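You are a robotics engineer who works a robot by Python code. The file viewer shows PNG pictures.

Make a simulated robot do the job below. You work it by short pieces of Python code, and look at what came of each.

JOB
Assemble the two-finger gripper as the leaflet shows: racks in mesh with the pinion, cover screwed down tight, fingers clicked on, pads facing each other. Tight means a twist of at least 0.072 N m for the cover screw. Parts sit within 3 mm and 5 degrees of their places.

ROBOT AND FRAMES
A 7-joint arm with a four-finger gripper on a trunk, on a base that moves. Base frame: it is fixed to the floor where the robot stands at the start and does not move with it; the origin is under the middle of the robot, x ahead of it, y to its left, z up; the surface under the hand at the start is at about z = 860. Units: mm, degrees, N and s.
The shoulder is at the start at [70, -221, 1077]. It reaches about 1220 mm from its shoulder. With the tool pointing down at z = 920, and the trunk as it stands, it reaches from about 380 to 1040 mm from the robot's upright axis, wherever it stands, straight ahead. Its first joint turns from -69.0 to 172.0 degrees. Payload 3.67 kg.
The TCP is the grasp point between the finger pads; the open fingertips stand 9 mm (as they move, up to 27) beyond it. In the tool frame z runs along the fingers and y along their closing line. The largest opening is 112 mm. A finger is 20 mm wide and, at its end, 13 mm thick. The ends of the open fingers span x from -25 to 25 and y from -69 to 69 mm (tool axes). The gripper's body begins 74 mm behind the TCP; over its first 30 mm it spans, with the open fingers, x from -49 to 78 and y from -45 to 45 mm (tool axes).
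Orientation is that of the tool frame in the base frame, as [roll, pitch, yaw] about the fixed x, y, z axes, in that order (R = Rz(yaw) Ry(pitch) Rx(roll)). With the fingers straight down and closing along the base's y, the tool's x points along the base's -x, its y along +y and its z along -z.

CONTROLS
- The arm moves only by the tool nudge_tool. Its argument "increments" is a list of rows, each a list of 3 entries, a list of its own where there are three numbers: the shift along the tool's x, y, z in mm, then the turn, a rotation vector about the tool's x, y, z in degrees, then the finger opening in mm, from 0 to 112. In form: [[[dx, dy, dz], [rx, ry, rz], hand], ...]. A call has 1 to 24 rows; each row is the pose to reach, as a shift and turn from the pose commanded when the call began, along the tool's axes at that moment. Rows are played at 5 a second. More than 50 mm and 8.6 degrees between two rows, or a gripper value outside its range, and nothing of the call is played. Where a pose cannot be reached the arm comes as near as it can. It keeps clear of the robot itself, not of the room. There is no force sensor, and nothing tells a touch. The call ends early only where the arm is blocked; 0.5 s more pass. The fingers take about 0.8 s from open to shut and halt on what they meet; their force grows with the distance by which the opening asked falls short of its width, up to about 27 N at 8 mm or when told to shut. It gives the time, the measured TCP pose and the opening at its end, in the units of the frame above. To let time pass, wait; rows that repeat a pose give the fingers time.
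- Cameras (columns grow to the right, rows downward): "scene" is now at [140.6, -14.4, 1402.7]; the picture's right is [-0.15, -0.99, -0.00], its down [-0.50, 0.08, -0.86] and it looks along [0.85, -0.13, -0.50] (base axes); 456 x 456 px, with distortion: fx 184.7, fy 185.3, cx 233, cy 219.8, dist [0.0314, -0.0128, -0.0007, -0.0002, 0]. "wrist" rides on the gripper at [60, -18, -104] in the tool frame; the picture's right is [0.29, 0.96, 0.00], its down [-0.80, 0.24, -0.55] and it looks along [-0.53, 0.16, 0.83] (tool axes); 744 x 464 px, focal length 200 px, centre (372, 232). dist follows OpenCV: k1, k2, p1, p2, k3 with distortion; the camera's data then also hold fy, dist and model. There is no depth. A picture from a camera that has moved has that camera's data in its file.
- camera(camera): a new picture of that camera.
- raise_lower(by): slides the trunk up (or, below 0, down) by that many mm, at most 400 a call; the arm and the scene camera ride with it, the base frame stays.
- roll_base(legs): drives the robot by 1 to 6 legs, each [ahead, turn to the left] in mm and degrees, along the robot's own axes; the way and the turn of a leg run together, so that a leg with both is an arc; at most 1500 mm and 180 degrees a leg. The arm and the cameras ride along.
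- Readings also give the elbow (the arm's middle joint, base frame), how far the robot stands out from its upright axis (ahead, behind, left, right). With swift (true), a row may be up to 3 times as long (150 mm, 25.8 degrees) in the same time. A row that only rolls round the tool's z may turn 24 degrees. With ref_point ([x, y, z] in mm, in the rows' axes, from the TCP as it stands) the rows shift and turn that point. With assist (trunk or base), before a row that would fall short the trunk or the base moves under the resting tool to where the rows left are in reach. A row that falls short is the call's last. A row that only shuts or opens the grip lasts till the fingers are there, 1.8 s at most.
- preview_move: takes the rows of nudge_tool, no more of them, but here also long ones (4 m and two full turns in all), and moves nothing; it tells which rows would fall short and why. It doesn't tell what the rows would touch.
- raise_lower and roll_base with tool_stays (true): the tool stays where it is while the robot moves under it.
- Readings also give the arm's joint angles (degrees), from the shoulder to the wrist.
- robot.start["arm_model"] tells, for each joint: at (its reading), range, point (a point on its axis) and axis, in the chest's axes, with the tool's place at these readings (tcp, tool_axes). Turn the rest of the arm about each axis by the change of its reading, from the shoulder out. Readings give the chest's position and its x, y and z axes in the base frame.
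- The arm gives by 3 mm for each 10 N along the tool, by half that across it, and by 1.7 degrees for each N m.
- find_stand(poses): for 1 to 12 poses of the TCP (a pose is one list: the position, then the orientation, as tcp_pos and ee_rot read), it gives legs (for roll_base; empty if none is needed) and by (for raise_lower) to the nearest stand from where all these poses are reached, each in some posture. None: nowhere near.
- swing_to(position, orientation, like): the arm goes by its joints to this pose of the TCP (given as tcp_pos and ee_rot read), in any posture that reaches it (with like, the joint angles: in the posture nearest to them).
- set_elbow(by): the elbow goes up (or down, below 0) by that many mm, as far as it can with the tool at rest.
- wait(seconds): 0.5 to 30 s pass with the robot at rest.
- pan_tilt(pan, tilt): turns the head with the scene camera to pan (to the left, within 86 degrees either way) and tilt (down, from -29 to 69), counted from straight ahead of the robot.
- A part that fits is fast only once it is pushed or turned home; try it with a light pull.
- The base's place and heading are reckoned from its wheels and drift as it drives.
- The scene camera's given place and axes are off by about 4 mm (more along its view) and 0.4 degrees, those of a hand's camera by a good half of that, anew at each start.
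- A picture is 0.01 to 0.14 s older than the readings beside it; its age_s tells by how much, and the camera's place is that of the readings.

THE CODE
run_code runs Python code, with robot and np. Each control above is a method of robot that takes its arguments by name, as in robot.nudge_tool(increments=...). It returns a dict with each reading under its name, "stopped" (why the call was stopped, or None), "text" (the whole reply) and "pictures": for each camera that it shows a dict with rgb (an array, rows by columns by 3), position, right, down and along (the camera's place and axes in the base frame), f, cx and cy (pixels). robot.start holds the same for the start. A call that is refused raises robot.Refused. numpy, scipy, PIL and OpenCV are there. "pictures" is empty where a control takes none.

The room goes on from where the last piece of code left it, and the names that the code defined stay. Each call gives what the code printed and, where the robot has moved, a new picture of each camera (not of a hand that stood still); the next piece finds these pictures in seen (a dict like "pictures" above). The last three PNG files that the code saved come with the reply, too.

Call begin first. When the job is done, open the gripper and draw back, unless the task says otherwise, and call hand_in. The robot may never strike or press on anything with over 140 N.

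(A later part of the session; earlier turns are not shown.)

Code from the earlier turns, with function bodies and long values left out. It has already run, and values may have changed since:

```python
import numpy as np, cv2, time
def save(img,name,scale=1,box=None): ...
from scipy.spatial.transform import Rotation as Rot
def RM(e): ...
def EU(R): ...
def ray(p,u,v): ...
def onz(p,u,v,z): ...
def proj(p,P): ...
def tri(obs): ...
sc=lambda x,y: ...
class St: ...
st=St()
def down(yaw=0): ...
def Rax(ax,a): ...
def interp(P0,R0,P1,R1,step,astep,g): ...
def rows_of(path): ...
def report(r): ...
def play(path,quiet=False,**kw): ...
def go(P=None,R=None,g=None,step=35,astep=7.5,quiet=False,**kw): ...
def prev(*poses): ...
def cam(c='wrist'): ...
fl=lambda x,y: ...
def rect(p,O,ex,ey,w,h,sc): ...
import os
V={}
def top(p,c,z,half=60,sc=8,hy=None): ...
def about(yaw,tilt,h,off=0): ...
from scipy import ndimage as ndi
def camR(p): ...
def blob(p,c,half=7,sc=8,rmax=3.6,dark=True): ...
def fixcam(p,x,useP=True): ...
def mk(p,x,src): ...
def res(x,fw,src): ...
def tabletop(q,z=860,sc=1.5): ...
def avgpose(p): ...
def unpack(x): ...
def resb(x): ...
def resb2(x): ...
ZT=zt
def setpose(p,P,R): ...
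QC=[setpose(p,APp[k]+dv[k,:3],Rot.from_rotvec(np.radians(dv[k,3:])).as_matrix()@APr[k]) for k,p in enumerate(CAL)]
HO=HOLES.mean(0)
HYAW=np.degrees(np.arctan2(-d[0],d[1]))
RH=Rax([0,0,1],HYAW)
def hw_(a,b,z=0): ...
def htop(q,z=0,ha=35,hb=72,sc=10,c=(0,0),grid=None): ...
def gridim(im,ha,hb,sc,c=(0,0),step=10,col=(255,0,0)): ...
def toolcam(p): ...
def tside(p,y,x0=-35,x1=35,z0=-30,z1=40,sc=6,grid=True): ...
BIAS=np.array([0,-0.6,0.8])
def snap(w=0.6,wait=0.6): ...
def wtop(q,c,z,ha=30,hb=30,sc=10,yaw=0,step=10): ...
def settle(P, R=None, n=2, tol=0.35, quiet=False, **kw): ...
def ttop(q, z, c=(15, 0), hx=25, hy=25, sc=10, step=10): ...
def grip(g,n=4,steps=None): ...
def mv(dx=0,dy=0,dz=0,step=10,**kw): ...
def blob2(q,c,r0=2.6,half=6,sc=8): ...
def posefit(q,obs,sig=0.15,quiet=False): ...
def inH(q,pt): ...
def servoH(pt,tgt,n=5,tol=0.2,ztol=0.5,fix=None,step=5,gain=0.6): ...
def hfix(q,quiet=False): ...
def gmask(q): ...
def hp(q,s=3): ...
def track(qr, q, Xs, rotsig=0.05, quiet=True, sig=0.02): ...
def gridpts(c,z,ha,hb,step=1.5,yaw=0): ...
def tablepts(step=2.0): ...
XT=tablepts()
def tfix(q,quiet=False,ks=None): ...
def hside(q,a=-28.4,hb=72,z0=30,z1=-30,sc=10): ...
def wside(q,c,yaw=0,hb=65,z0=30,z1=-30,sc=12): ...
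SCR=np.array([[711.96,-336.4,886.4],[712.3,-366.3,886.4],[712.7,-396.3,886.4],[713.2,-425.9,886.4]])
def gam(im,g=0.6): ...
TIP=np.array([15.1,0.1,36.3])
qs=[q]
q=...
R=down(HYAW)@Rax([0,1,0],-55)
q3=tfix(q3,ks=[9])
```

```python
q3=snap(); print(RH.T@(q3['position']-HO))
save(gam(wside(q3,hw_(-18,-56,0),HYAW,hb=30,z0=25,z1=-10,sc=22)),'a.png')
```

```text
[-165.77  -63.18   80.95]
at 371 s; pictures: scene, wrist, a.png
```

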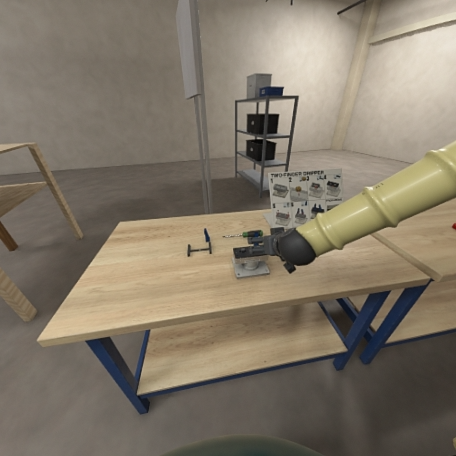

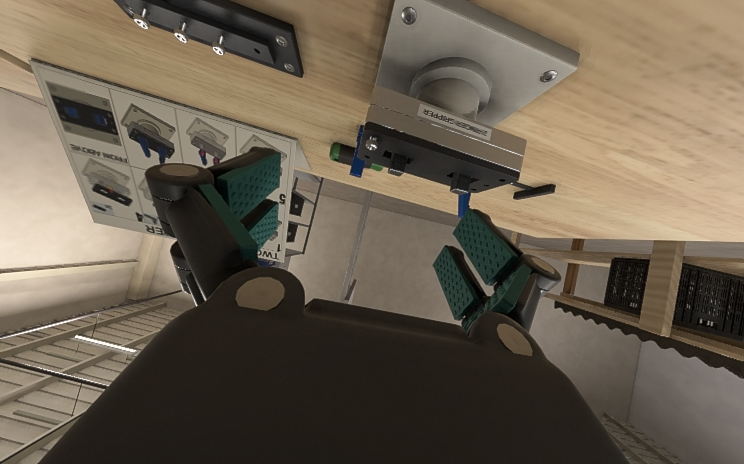

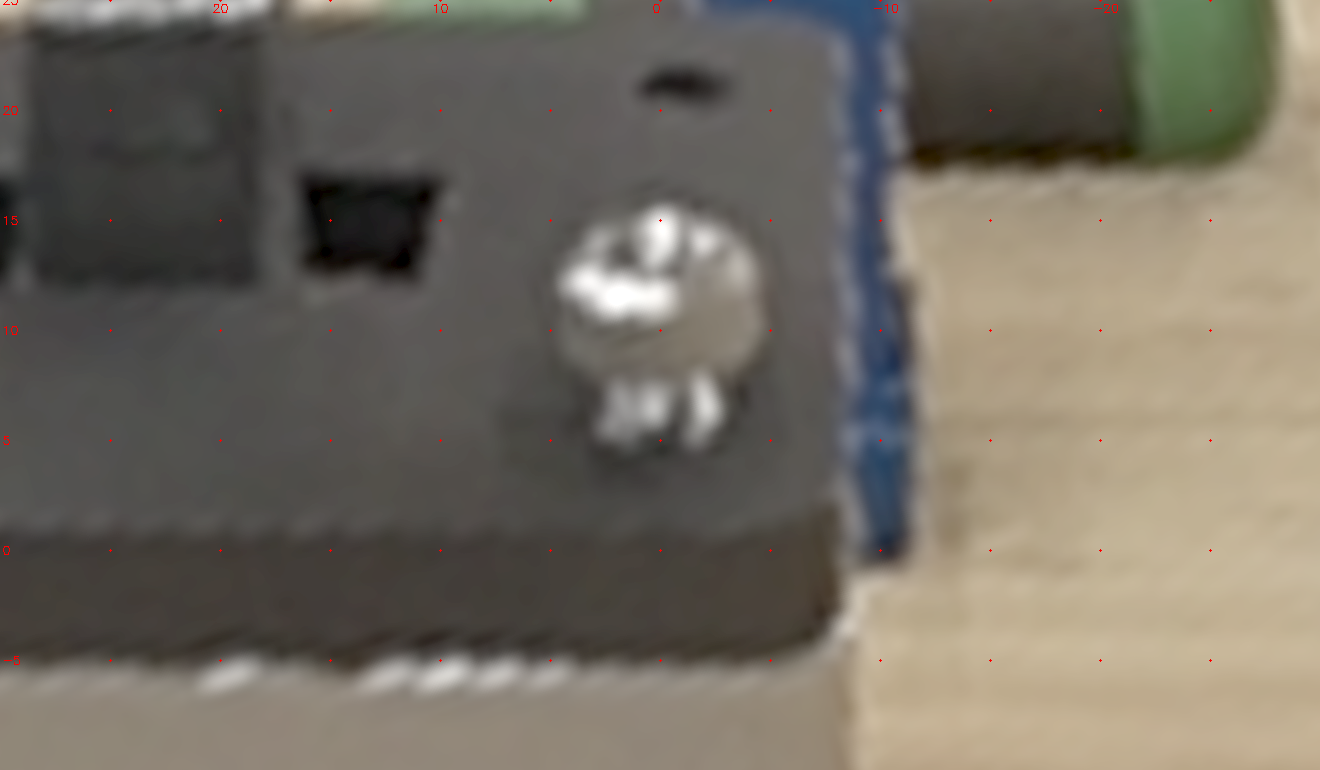

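```python
def tfix(q,quiet=False,ks=None):
    if ks is None:
        ks=np.argsort([np.linalg.norm(x['position']-q['position'])+200*np.linalg.norm(x['along']-q['along']) for x in QC])[:3]
    out=[track(QC[k],q,XT,quiet=quiet) for k in ks]
    out=[o for o in out if np.linalg.norm(o['TP']-q['TP'])<2.5]
    if not out: print('track failed'); return q
    return setpose(q,np.mean([o['TP'] for o in out],0),Rot.from_matrix([o['TR'] for o in out]).mean().as_matrix())
def pick_screw(i):
    R=down(HYAW)
    go(SCR[i]-R@[15,0,110],R,g=19,quiet=True)
    q=settle(SCR[i]-R@[15,0,32],step=15,n=1); zz=q['TP'][2]-SCR[i][2]
    a=ttop(q,zz,hx=12,hy=10,sc=18,step=5)
    # is the head where it should be?
    im=ttop(q,zz,hx=8,hy=8,sc=8,step=0).astype(float); m=(im[...,0]>55)&(im[...,0]>=im[...,1])
    yy,xx=np.nonzero(m); c=np.array([7+(yy.mean()+.5)/8,8-(xx.mean()+.5)/8]); print('head',c,m.sum()/64)
    if m.sum()/64<20 or abs(c[0]-16)>2.5 or abs(c[1])>2.2:
        save(gam(a),'a.png'); raise RuntimeError('head not as expected')
    mv(dz=20.3-zz,step=4,quiet=True); q0=snap()
    grip(1,steps=[16,13,11,9,7,4]); q1=snap(); z1=q1['TP'][2]-SCR[i][2]; print(z1)
    mv(dz=3,step=1,quiet=True); mv(dz=22,step=4,quiet=True)
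    go([640,-330,990],step=25,quiet=True); q=snap()
    save(gam(np.hstack([a,ttop(q0,z1,hx=12,hy=10,sc=18,step=5),ttop(q,z1,hx=12,hy=10,sc=18,step=5),ttop(q,z1+15.7,hx=12,hy=10,sc=18,step=5)])),'a.png')
    return z1
go([600,-300,1030],down(0),quiet=True)
z1=pick_screw(1)
```

```text
at [ 727.42 -365.36  918.79] err [0.12 0.7  0.39] cmd [ 727.75 -364.75  918.62] g 18.4
head [16.61 -1.68] 50.296875
t 383.4 tcp [ 729.1 -365.4  906.1] err [ 1.35 -0.65 -0.42] rerr [ 0.2  -0.2  -0.12] gap 9.3 J [142.  37.  17. 104. -51. -54.  26.] 
20.3046118354589
at 388 s; pictures: scene, wrist, a.png
```

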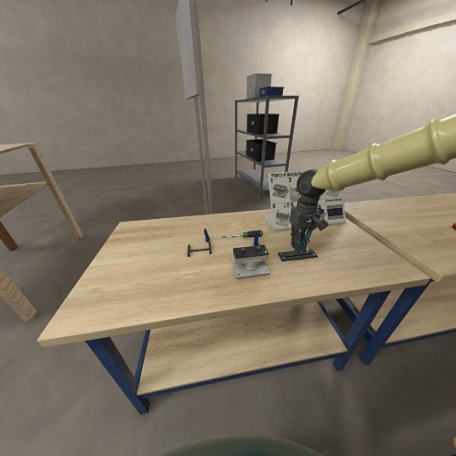

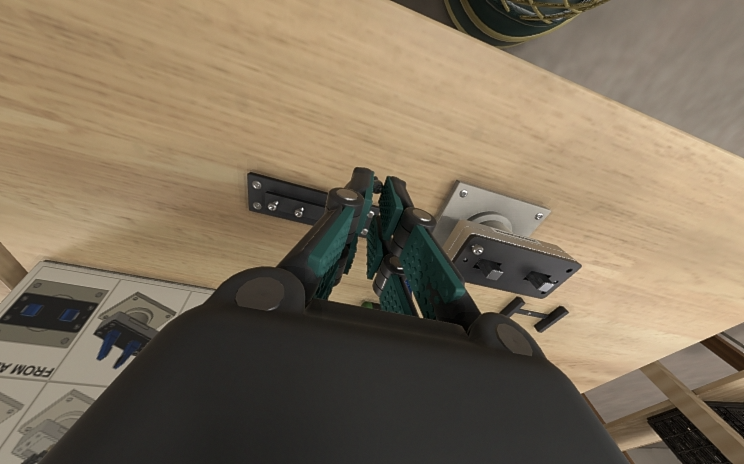

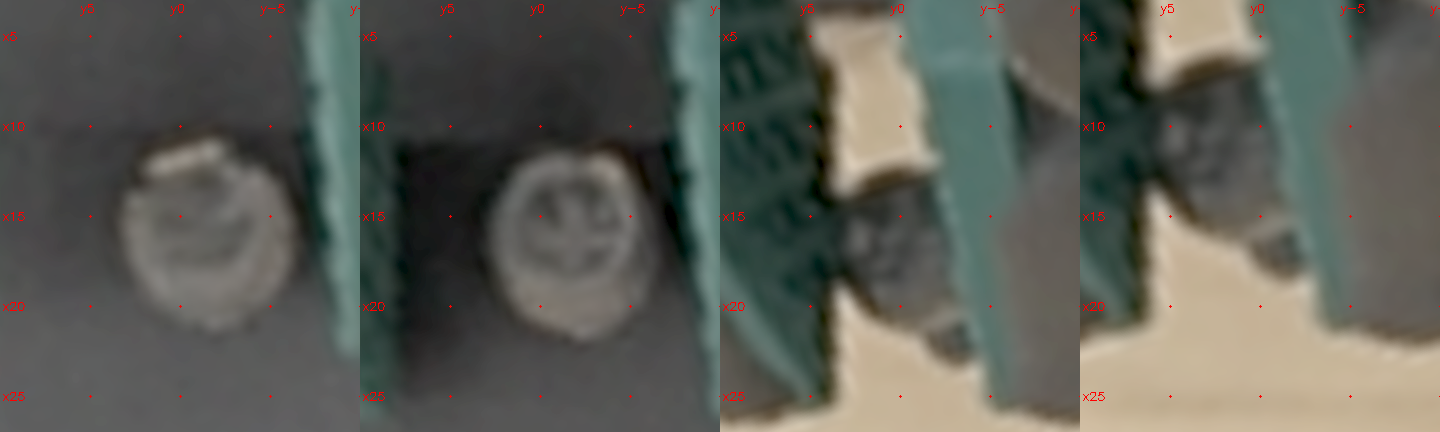

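```python
def place_screw(a,b,yaw,TIP,HEAD):
    TIP=np.array(TIP,float); R=down(yaw)
    go(hw_(a,b,45)-R@TIP,R,step=20,quiet=True)
    go(hw_(a,b,13)-R@TIP-BIAS,step=6,quiet=True)
    q=servoH(TIP,[a,b,8],fix=tfix,tol=0.3,n=5); qs=[q]
    e=RH@(np.array([a,b,0])-inH(q,TIP)); sh=R@np.array([TIP[0]-HEAD[0],TIP[1]-HEAD[1],0]); z=inH(q,TIP)[2]
    for k,dz in enumerate((3-z,-3,-2.3)):
        d=[e*0.5,sh*0.5,sh*0.5][k]
        mv(dx=d[0],dy=d[1],dz=dz,step=1,quiet=True); q=tfix(snap(),quiet=True); qs.append(q)
        print('cmd',(RH.T@(st.P+BIAS+st.R@TIP-HO)),inH(q,TIP),q['g'])
    save(np.hstack([gam(ttop(x,20.3,hx=12,hy=8,sc=18,step=5)) for x in qs]),'a.png')
place_screw(18,-56.1,0,[15.9,-1.5,36.2],[16.3,-0.2])
```

```text
-> [ 17.93 -57.18   7.12]
  -> [ 18.24 -56.14   8.07]
cmd [ 17.96 -55.76   2.54] [ 17.36 -56.33   2.56] 9.3
cmd [ 18.15 -56.42  -0.46] [ 18.25 -56.48  -0.72] 9.3
cmd [ 18.34 -57.07  -2.76] [ 17.97 -57.36  -2.15] 8.9
at 401 s; pictures: scene, wrist, a.png
```

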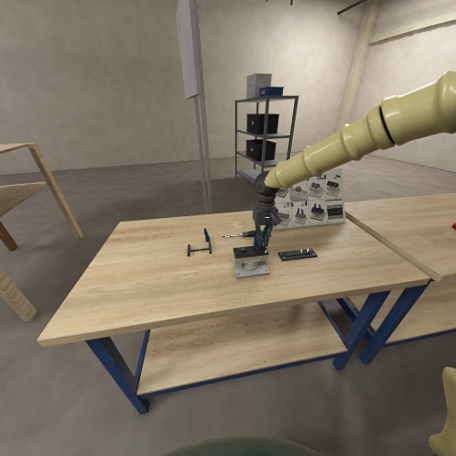

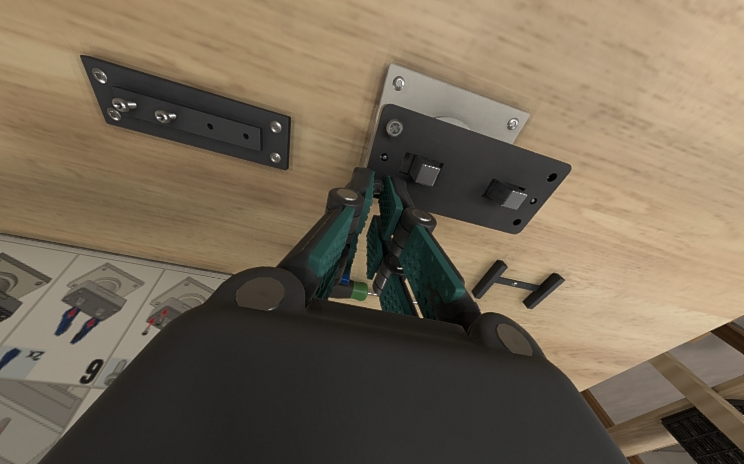

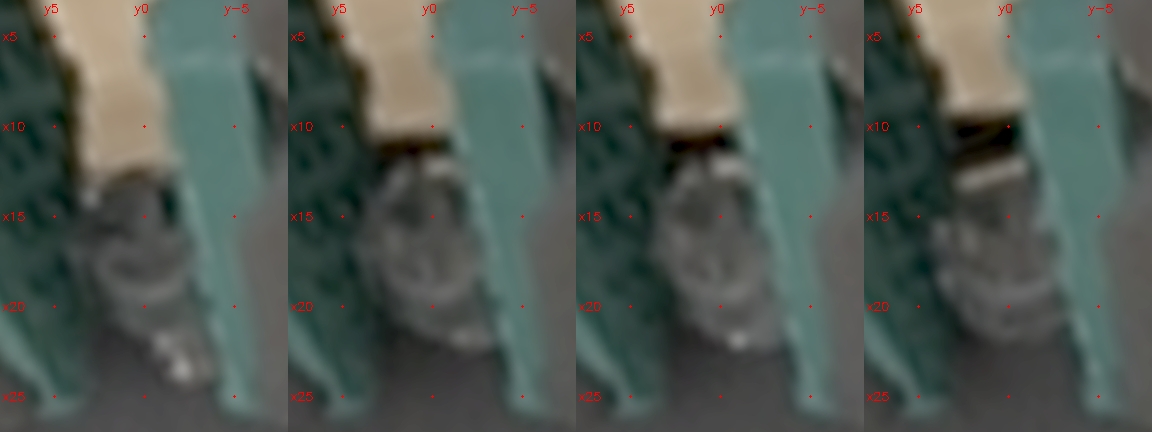

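```python
grip(18,steps=[5,8,11,14]); mv(dz=45)
qq=snap(); save(gam(gridim(htop(qq,13),35,72,8)),'b.png')
def headpos(q,zz):
    im=ttop(q,zz,hx=8,hy=7,sc=8,step=0).astype(float); m=(im[...,0]>42)&(im[...,0]>=im[...,1]-1)
    m=ndi.binary_fill_holes(ndi.binary_closing(m,iterations=6)); lab,n=ndi.label(m); m=lab==(np.argmax(ndi.sum(m,lab,range(1,n+1)))+1)
    yy,xx=np.nonzero(m); return np.array([7+(yy.mean()+.5)/8-0.8,7-(xx.mean()+.5)/8+0.3]),m.sum()/64
def pick_screw(i):
    R=down(HYAW)
    go(SCR[i]-R@[15,0,110],R,g=19,quiet=True)
    q=settle(SCR[i]-R@[15,0,32],step=15,n=1); zz=q['TP'][2]-SCR[i][2]
    a=ttop(q,zz,hx=12,hy=10,sc=18,step=5); c,A=headpos(q,zz); print('head',c,A)
    if A<40 or abs(c[0]-15)>2.5 or abs(c[1])>2.2:
        save(gam(a),'a.png'); raise RuntimeError('head not as expected')
    go(st.P+st.R@[0,c[1]*0.7,zz-20.3],step=4,quiet=True)
    for k in range(4):
        q0=snap(); zz=q0['TP'][2]-SCR[i][2]; c,A=headpos(q0,zz); print(' head',c,A,zz)
        if abs(c[1])<0.35 or A<40: break
        go(st.P+st.R@[0,np.clip(c[1]*0.7,-1,1),0],quiet=True)
    grip(1,steps=[16,13,11,9,7,4]); q1=snap(); z1=q1['TP'][2]-SCR[i][2]; print(z1)
    mv(dz=3,step=1,quiet=True); mv(dz=22,step=4,quiet=True)
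    go([640,-330,990],step=25,quiet=True); q=snap()
    save(gam(np.hstack([a,ttop(q0,z1,hx=12,hy=10,sc=18,step=5),ttop(q,z1,hx=12,hy=10,sc=18,step=5),ttop(q,z1+15.7,hx=12,hy=10,sc=18,step=5)])),'a.png')
    return z1
go([700,-330,1020],quiet=True)
z1=pick_screw(2)
```

```text
t 402.9 tcp [ 714.6 -216.7  970.2] err [ 0.66 -0.69  0.89] rerr [ 0.   0.1 -0.2] gap 17.6 J [145.  26.  25. 107. -44. -56.  37.] 
t 404.8 tcp [ 712.7 -216.3 1015.2] err [-1.24 -0.29  0.89] rerr [ 0.   0.1 -0.2] gap 17.6 J [148.  27.  26. 106. -42. -60.  36.] 
at [ 727.78 -396.08  918.12] err [ 0.08 -0.03 -0.28] cmd [ 727.87 -395.02  918.56] g 18.8
head [14.93  0.44] 76.71875
 head [15.42 -0.25] 70.375 20.737326665480964
t 416.7 tcp [ 727.6 -397.2  907.2] err [-0.26 -2.49  0.06] rerr [-0.    0.2  -0.22] gap 8.6 J [143.  39.  16. 103. -52. -56.  24.] 
21.103177053784293
at 422 s; pictures: scene, wrist, b.png, a.png
```

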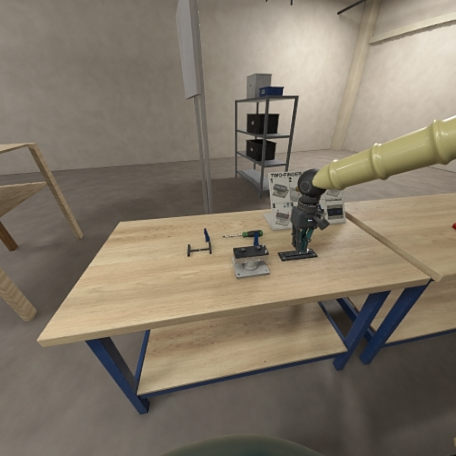

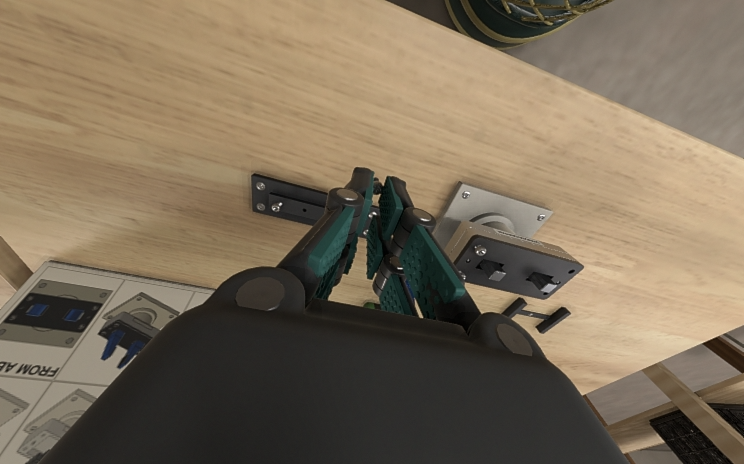

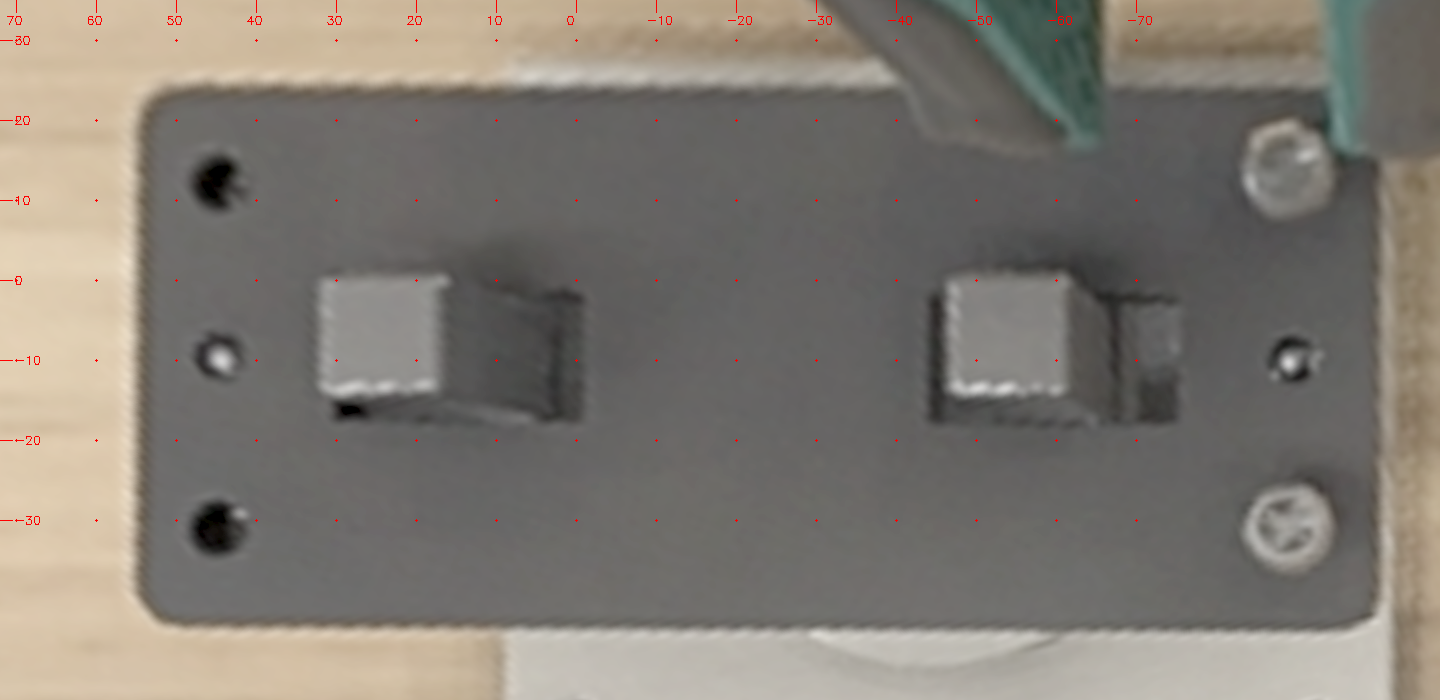

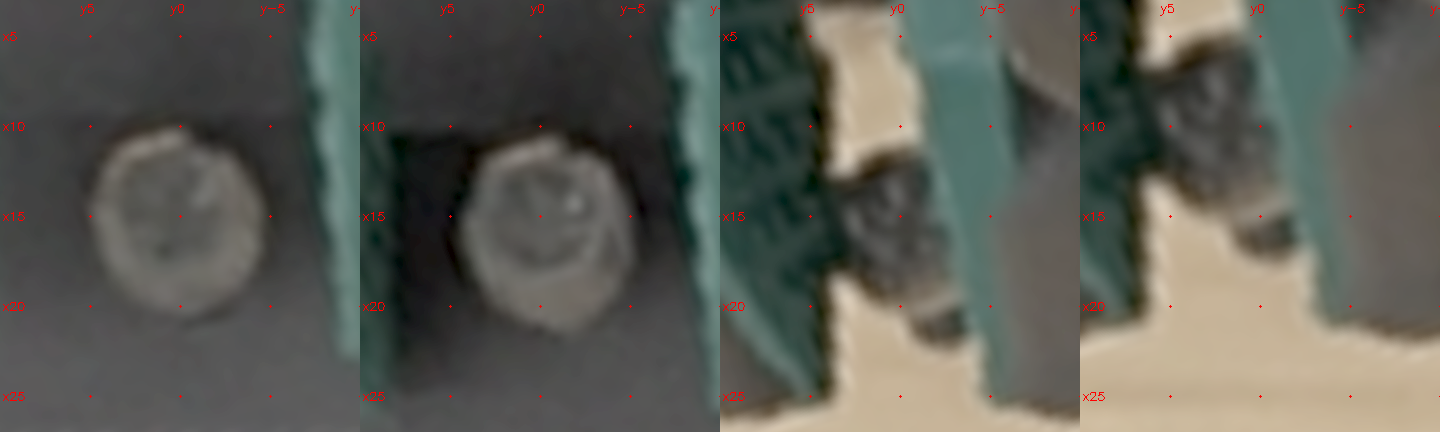

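```python
go([660,-200,1030],down(20),step=25,quiet=True)
place_screw(-17.9,55.9,45,[15.0,-0.4,36.8],[15.1,-0.1])
import shutil; shutil.copy('a.png','b.png'); os.remove('a.png')
grip(18,steps=[5,8,11,14]); mv(dz=50)
go([700,-330,1030],down(0),quiet=True)
z1=pick_screw(3)
```

```text
-> [-18.07  55.68   7.42]
  -> [-18.04  55.68   7.43]
  -> [-17.68  56.13   8.25]
cmd [-18.13  56.55   3.28] [-18.31  55.57   3.49] 8.6
cmd [-17.99  56.47   0.28] [-17.7   55.46   0.28] 8.6
cmd [-17.85  56.4   -2.02] [-17.87  56.11  -1.25] 8.6
t 438.0 tcp [671.3 -95.3 970.7] err [ 0.94 -1.55  0.05] rerr [-0. -0.  0.] gap 18.0 J [141.  24.  38. 112. -49. -57.   8.] 
t 439.4 tcp [ 669.9  -94.8 1021.9] err [-0.46 -1.05  1.25] rerr [-0. -0.  0.] gap 18.0 J [144.  25.  40. 110. -47. -62.   6.] 
at [ 728.05 -426.13  918.88] err [-0.15 -0.47  0.48] cmd [ 727.74 -425.3   918.88] g 19.0
head [15.2   0.17] 64.296875
 head [14.33 -0.48] 71.25 21.612858285347215
 head [14.23 -0.53] 72.859375 21.583011305217155
 head [13.84  0.44] 58.9375 20.725666197612668
 head [14.07 -0.33] 67.703125 20.965819217482363
t 454.1 tcp [ 727.4 -426.5  906.7] err [-0.35 -0.92 -0.01] rerr [ 0.3   0.1  -0.02] gap 8.9 J [143.  42.  15. 101. -53. -57.  22.] 
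20.992847921278212
at 459 s; pictures: scene, wrist, b.png, a.png
```

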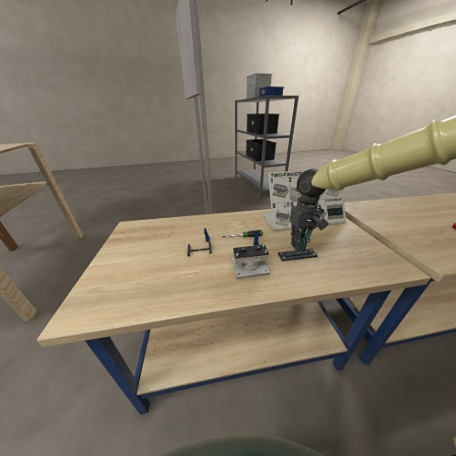

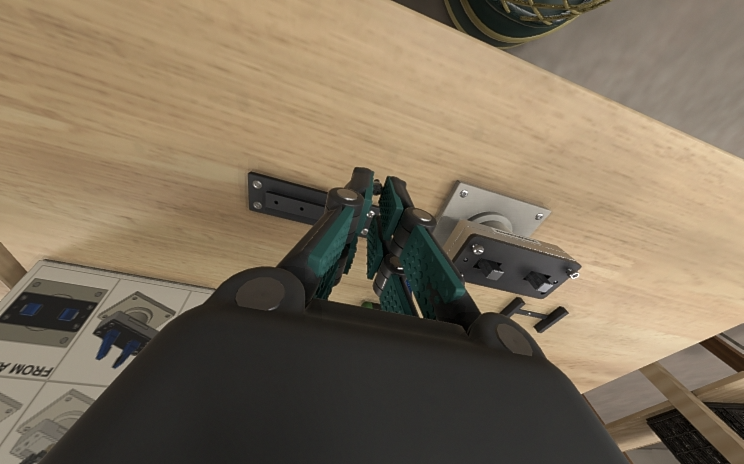

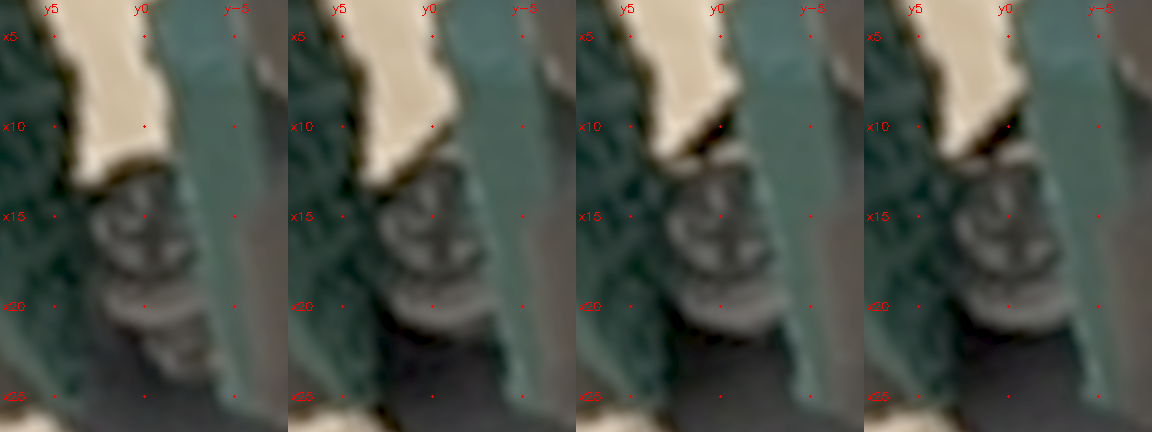

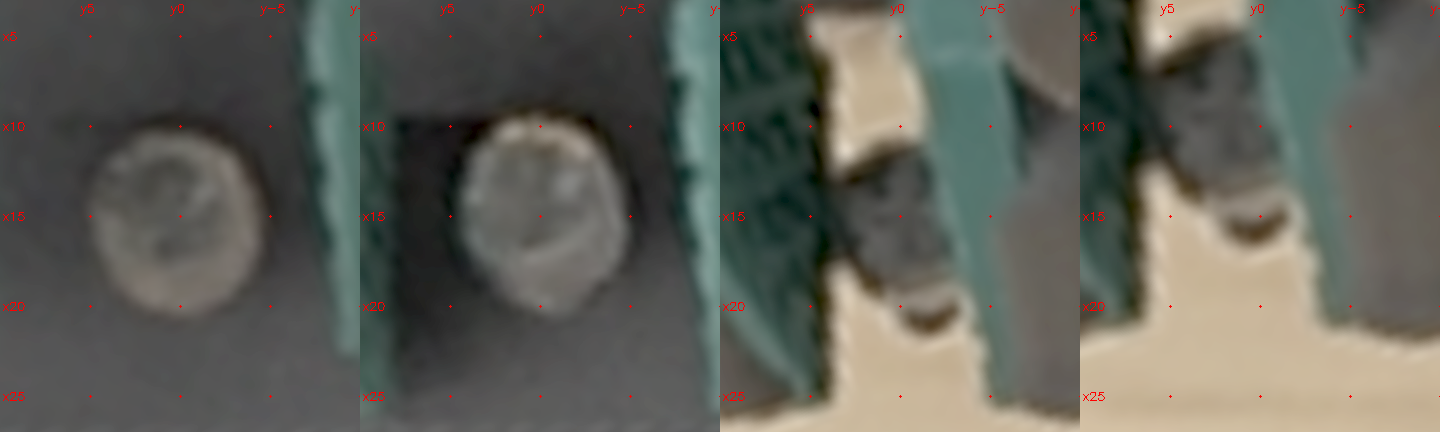

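```python
go([680,-200,1030],down(0),step=25,quiet=True)
place_screw(18,55.9,0,[14.2,0.4,36.7],[14.6,0.0])
grip(18,steps=[5,8,11,14]); mv(dz=50)
go(hw_(55,17,70),down(HYAW),g=112,quiet=True); qa=tfix(snap())
R=down(HYAW)@Rax([0,1,0],-55); go(hw_(0,10,20)-R@[30,0,65],R,quiet=True); q3=snap(); print(RH.T@(q3['position']-HO))
save(gam(np.vstack([gridim(htop(qa,13.3),35,72,10),wside(q3,hw_(-18,0,0),HYAW,hb=72,z0=25,z1=-3,sc=10),wside(q3,hw_(18,0,0),HYAW,hb=72,z0=25,z1=-3,sc=10)])),'b.png')
```

```text
-> [18.43 55.79  8.38]
  -> [17.82 56.11  8.17]
cmd [17.96 55.51  2.55] [18.38 55.63  1.36] 8.9
cmd [18.16 55.71 -0.45] [18.56 55.95 -0.93] 8.9
cmd [18.36 55.9  -2.75] [18.41 56.5  -1.84] 8.9
t 474.8 tcp [ 710.7 -106.2  971.8] err [ 0.25 -1.25  1.98] rerr [ 0.1  0.2 -0.3] gap 18.5 J [142.  18.  31. 106. -40. -54.  43.] 
t 476.3 tcp [ 711.8 -105.6 1020.1] err [ 1.35 -0.65  0.28] rerr [ 0.1  0.2 -0.3] gap 18.5 J [145.  19.  32. 104. -38. -58.  42.] 
  track [-0.25 -0.25  0.25 -0.    0.   -0.  ] 4458
  track [-0.27 -0.2   0.3  -0.    0.   -0.  ] 4468
  track [-0.29 -0.17  0.18 -0.    0.   -0.  ] 3963
[-155.15   -7.99   91.54]
at 481 s; pictures: scene, wrist, a.png, b.png
```

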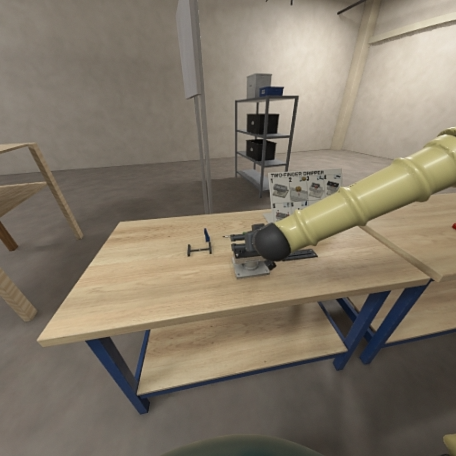

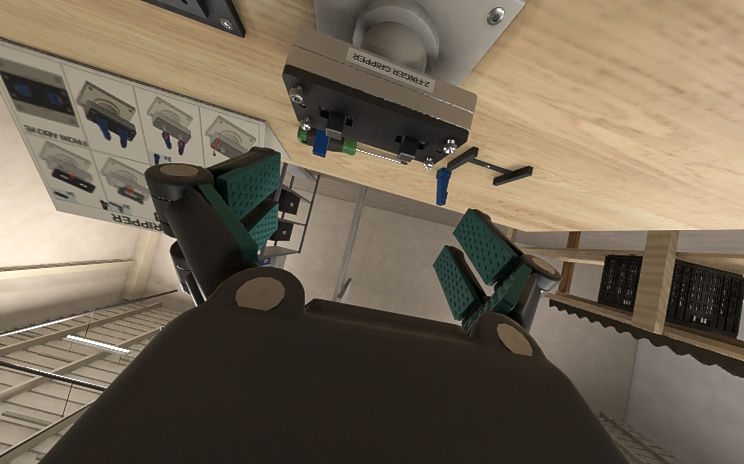

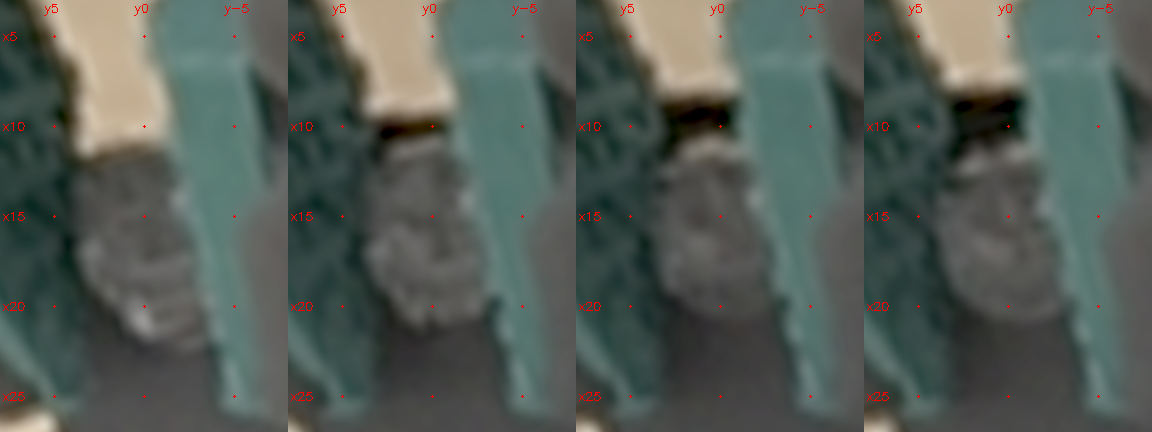

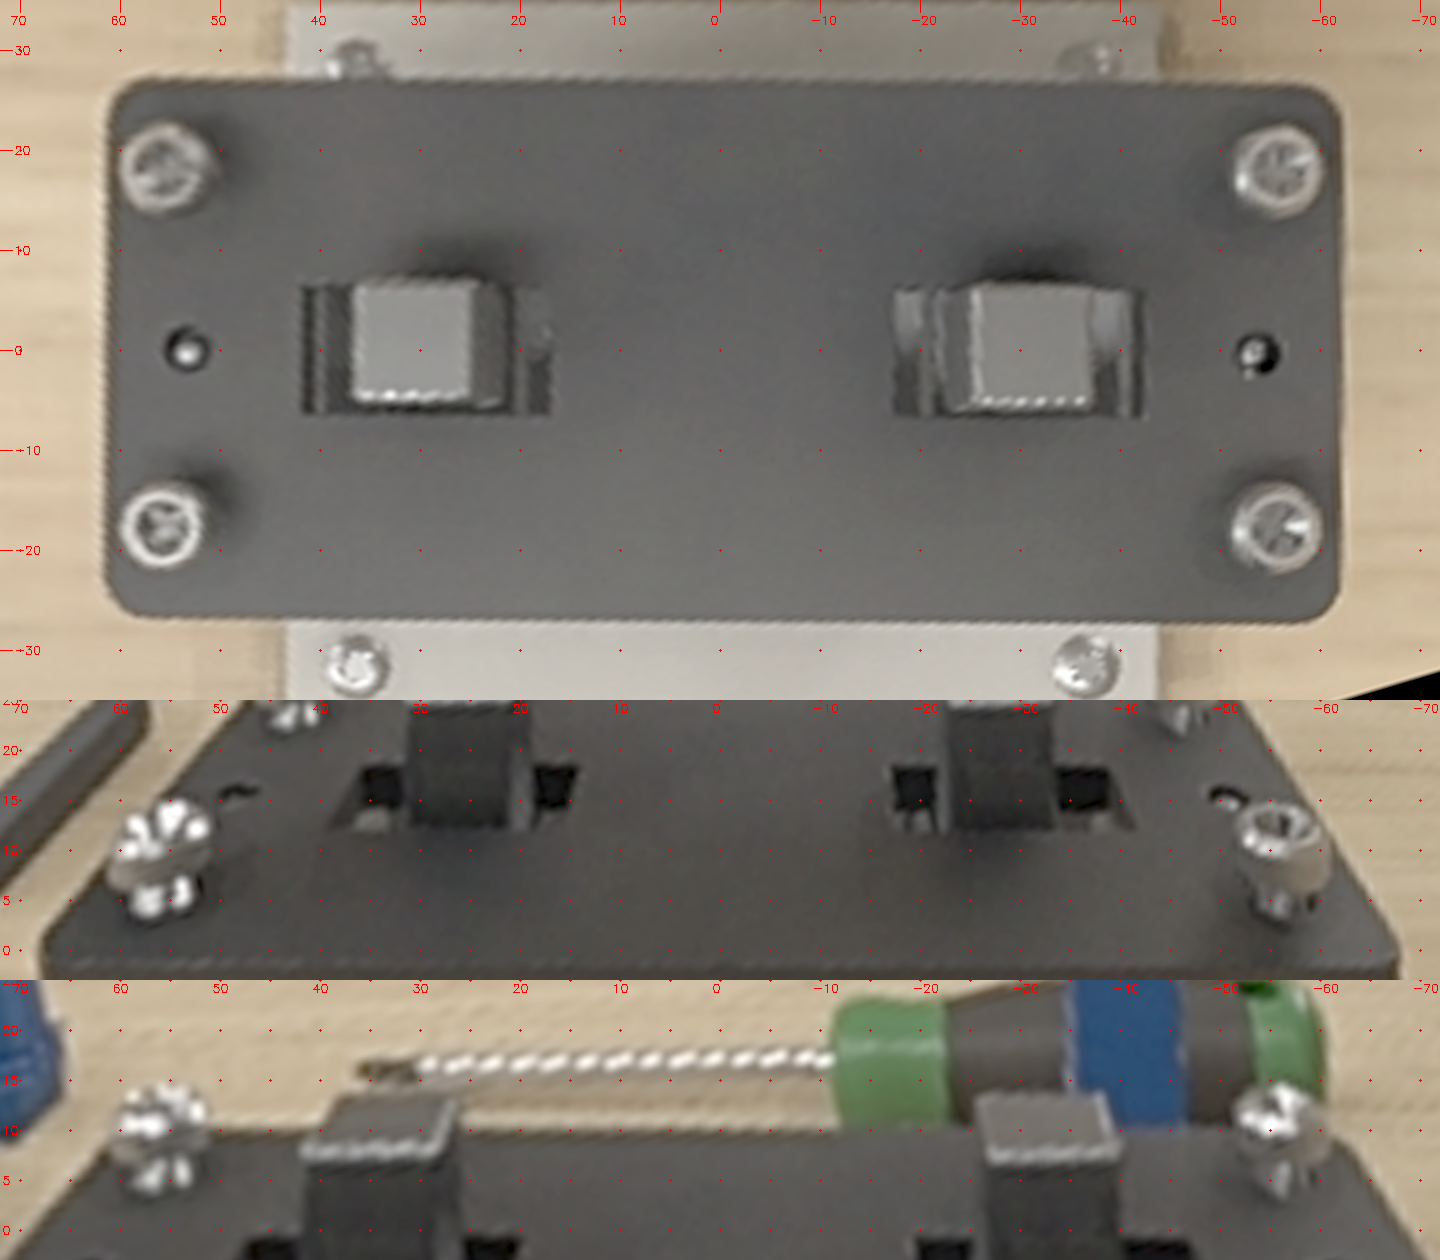

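```python
go([700,-170,1040],down(0),quiet=True)
go([935,-170,985],quiet=True); DV=[snap()]
go([880,-170,985],quiet=True); DV.append(snap())
R=down(0)@Rax([0,1,0],-35); go([850,-150,985],R,quiet=True); DV.append(snap())
save(gam(np.vstack([wtop(DV[0],[889,-177],877,25,110,7,yaw=-2.8),wtop(DV[1],[889,-177],877,25,110,7,yaw=-2.8),wside(DV[2],[889,-177,ZT],-2.8,hb=110,z0=50,z1=-15,sc=7)]),0.8),'a.png'); print([q['position'] for q in DV])
```

```text
[array([ 873.83, -188.17, 1090.12]), array([ 818.64, -188.75, 1089.47]), array([ 740.67, -167.88, 1036.01])]
at 489 s; pictures: scene, wrist, a.png
```

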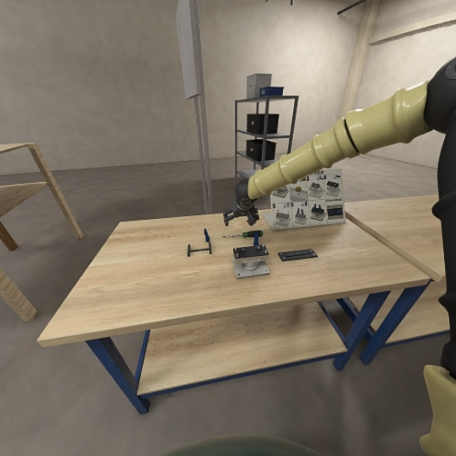

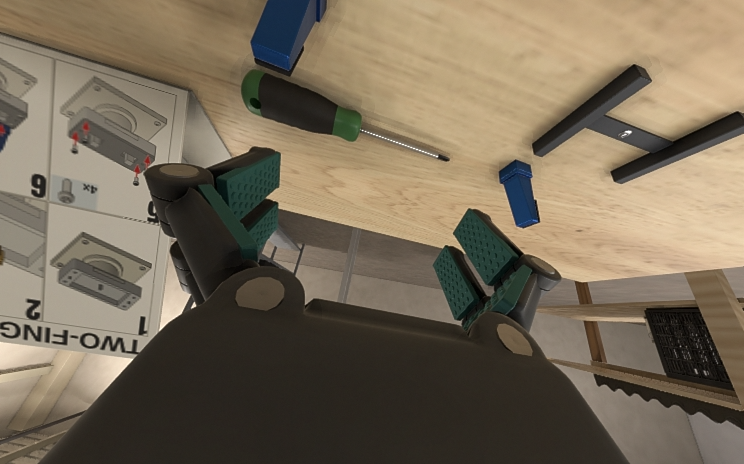

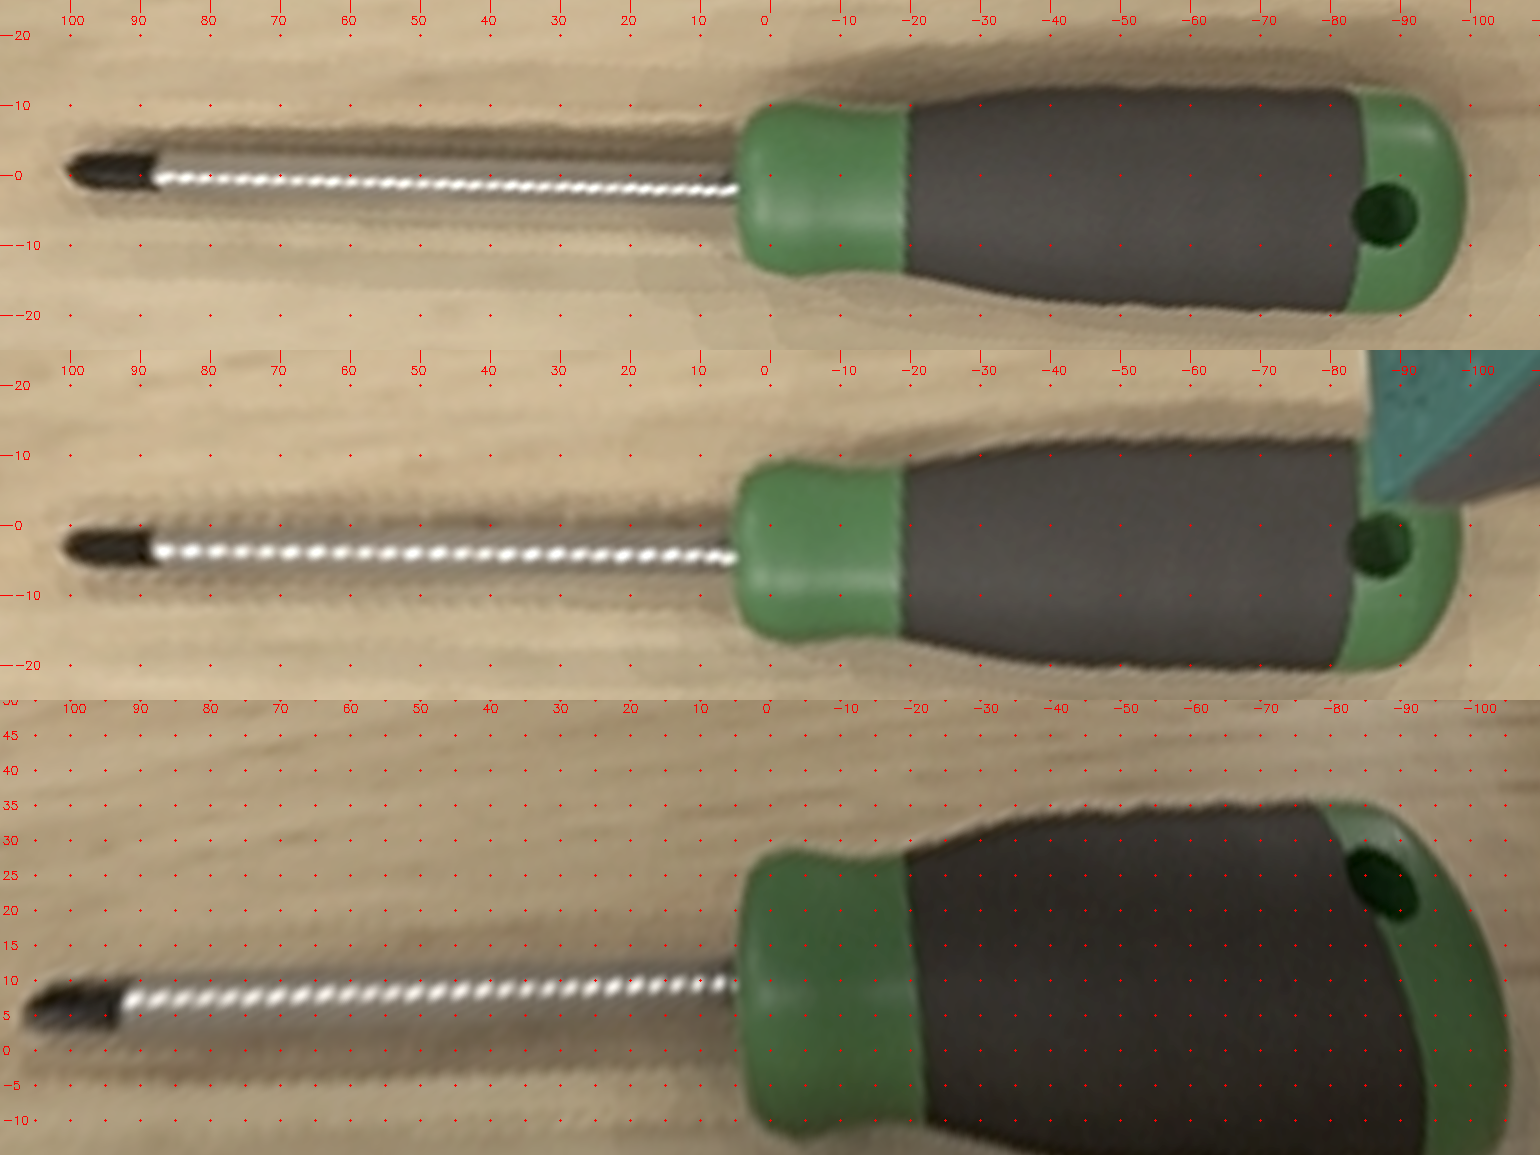

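```python
Ry=Rax([0,0,1],-2.8); C0=np.array([889,-177,877.])
def uvtop(q,a,b): return (q,*proj(q,C0+Ry@[a,b,0])[0])
def uvside(q,b,z): return (q,*proj(q,np.array([889,-177,ZT])+Ry@[0,b,z])[0])
tip,e=tri([uvtop(DV[0],0.7,100.7),uvtop(DV[1],-3.1,101),uvside(DV[2],106.9,4.6)]); print(tip,e)
neck,e=tri([uvtop(DV[0],-1.9,4.8),uvtop(DV[1],-3.7,5.2),uvside(DV[2],4.8,8.3)]); print(neck,e)
DU=(tip-neck)/np.linalg.norm(tip-neck); print(DU,np.linalg.norm(tip-neck),tip-DU*199)
save(gam(np.hstack([wtop(q,[820,-228],z,30,25,8) for q,z in ((DV[0],ZT+70),(DV[1],ZT+70),(V['drv'],ZT+70),(DV[0],ZT+12))]),0.8),'a.png')
```

```text
[895.79 -68.99 863.14] [array([ 0.2, -0.1]), array([-0.4,  0.1]), array([0.2, 0. ])]
[ 887.64 -171.63  870.56] [array([ 0. , -0.1]), array([-0.5, -0.1]), array([0.5, 0.2])]
[ 0.08  0.99 -0.07] 103.22750785746818 [ 880.07 -266.86  877.44]
at 489 s; pictures: a.png
```

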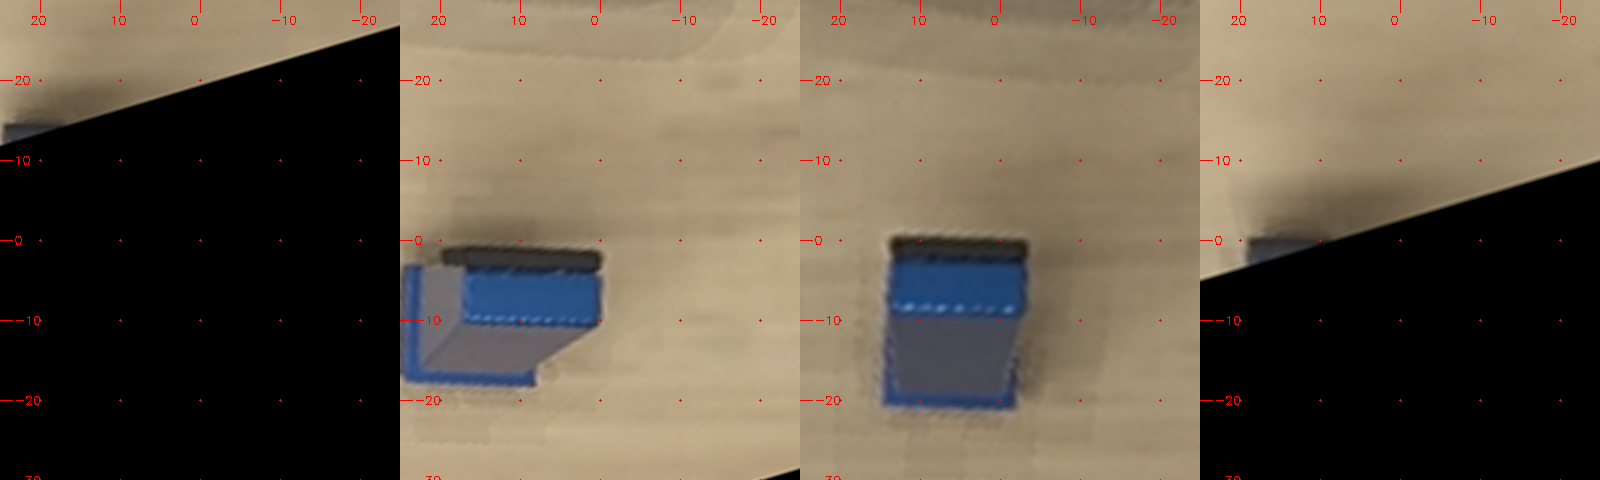

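```python
BUTT0=tip-DU*208; DRV0=dict(tip=tip.copy(),butt=BUTT0.copy()); print(BUTT0)
GP=BUTT0+DU*37; dyaw=np.degrees(np.arctan2(DU[1],DU[0])); print(GP,dyaw)
R=down(dyaw)
go([860,-200,1030],down(0),g=44,quiet=True); go([GP[0],GP[1],1010],R,quiet=True)
go([GP[0],GP[1]+0.6,ZT+70],step=15); q=snap(); zz=q['TP'][2]-GP[2]
save(gam(ttop(q,zz,c=(-20,0),hx=80,hy=75,sc=6),0.8),'a.png')
```

```text
[ 879.36 -275.8   878.09]
[ 882.28 -239.02  875.43] 85.4566774769082
t 495.0 tcp [ 884.5 -240.1  930. ] err [ 2.22 -1.68 -0.37] rerr [ 0.09 -0.11  0.04] gap 43.7 J [117.  33.  53.  79. -63. -75. -51.]
at 496 s; pictures: scene, wrist, a.png
```

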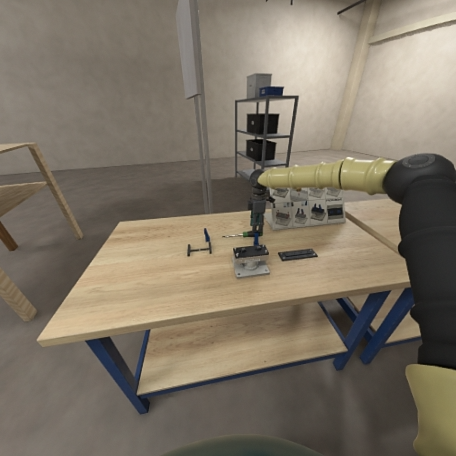

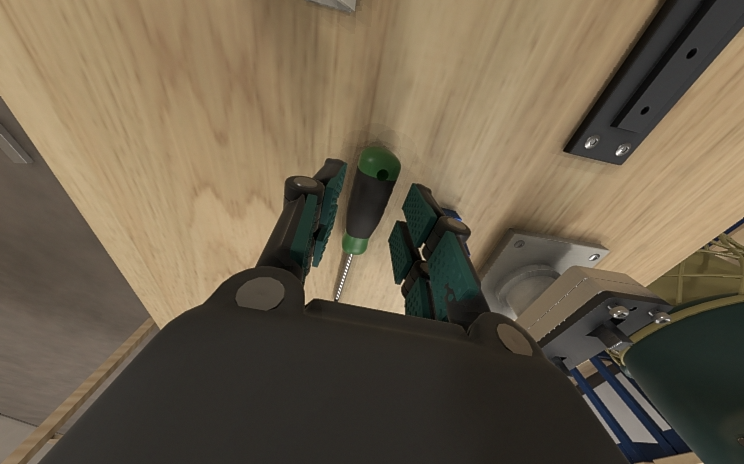

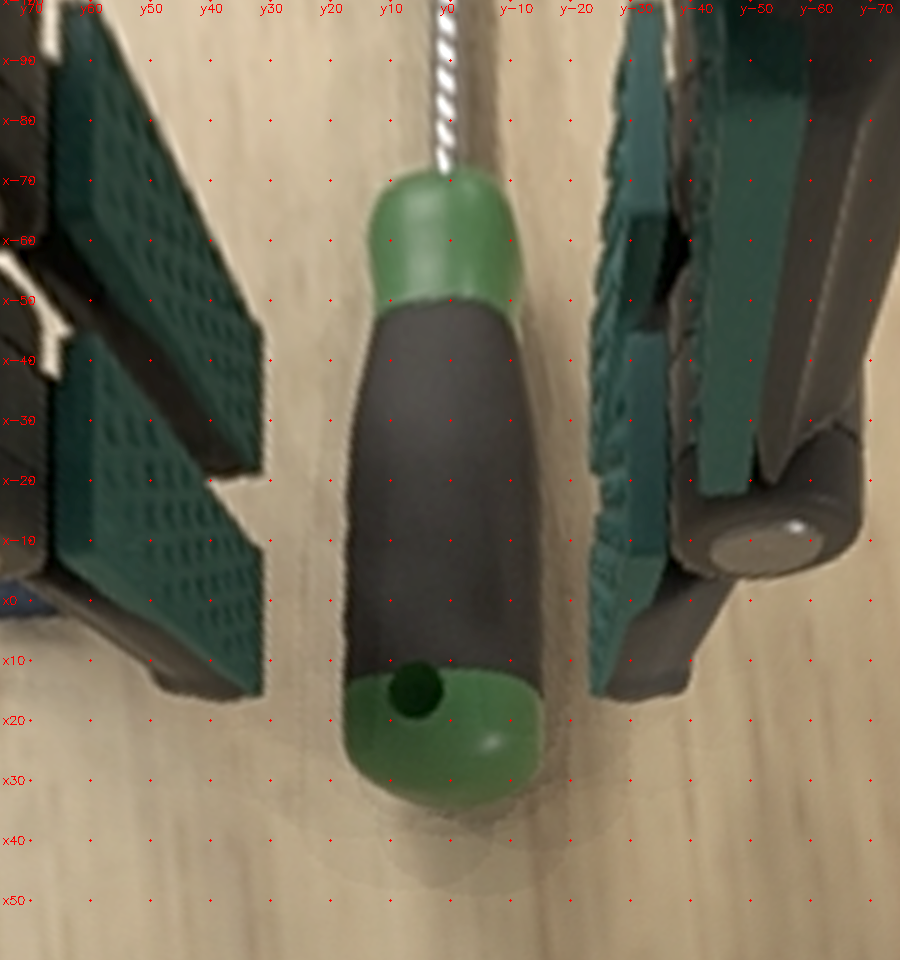

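```python
go(st.P+st.R@[-1.5,1.0,0],quiet=True)
go([st.P[0],st.P[1],ZT+28.3],step=8); q0=snap()
grip(22,steps=[40,36,33,30,26]); q1=snap(); PICK=(st.P.copy(),st.R.copy(),q1['TP'].copy()); zz=q1['TP'][2]-GP[2]; print(q1['TP'],zz)
mv(dz=15,step=4); q2=snap(); mv(dz=115,step=20); q=snap()
save(gam(np.hstack([ttop(x,zz,c=(-25,0),hx=70,hy=30,sc=6) for x in (q0,q1,q2,q)]),0.8),'a.png')
```

```text
t 497.9 tcp [ 881.3 -239.5  890.2] err [-0.1  -2.66  1.53] rerr [ 0.09 -0.11  0.14] gap 43.7 J [115.  33.  52.  80. -64. -72. -50.] 
t 500.5 tcp [ 881.3 -239.6  890.5] err [-0.1  -2.76  1.83] rerr [ 0.19 -0.12  0.14] gap 33.6 J [115.  33.  52.  80. -64. -72. -50.] 
[ 881.23 -238.85  889.64] 14.214732172528898
t 502.5 tcp [ 880.7 -239.4  905.2] err [-0.7  -2.56  1.53] rerr [ 0.09 -0.11  0.14] gap 33.6 J [116.  33.  52.  80. -64. -73. -50.] 
t 504.8 tcp [ 881.3 -239.2 1019. ] err [-0.1  -2.36  0.33] rerr [ 0.1  -0.01  0.04] gap 33.6 J [122.  33.  55.  77. -60. -81. -52.]
at 505 s; pictures: scene, wrist, a.png
```

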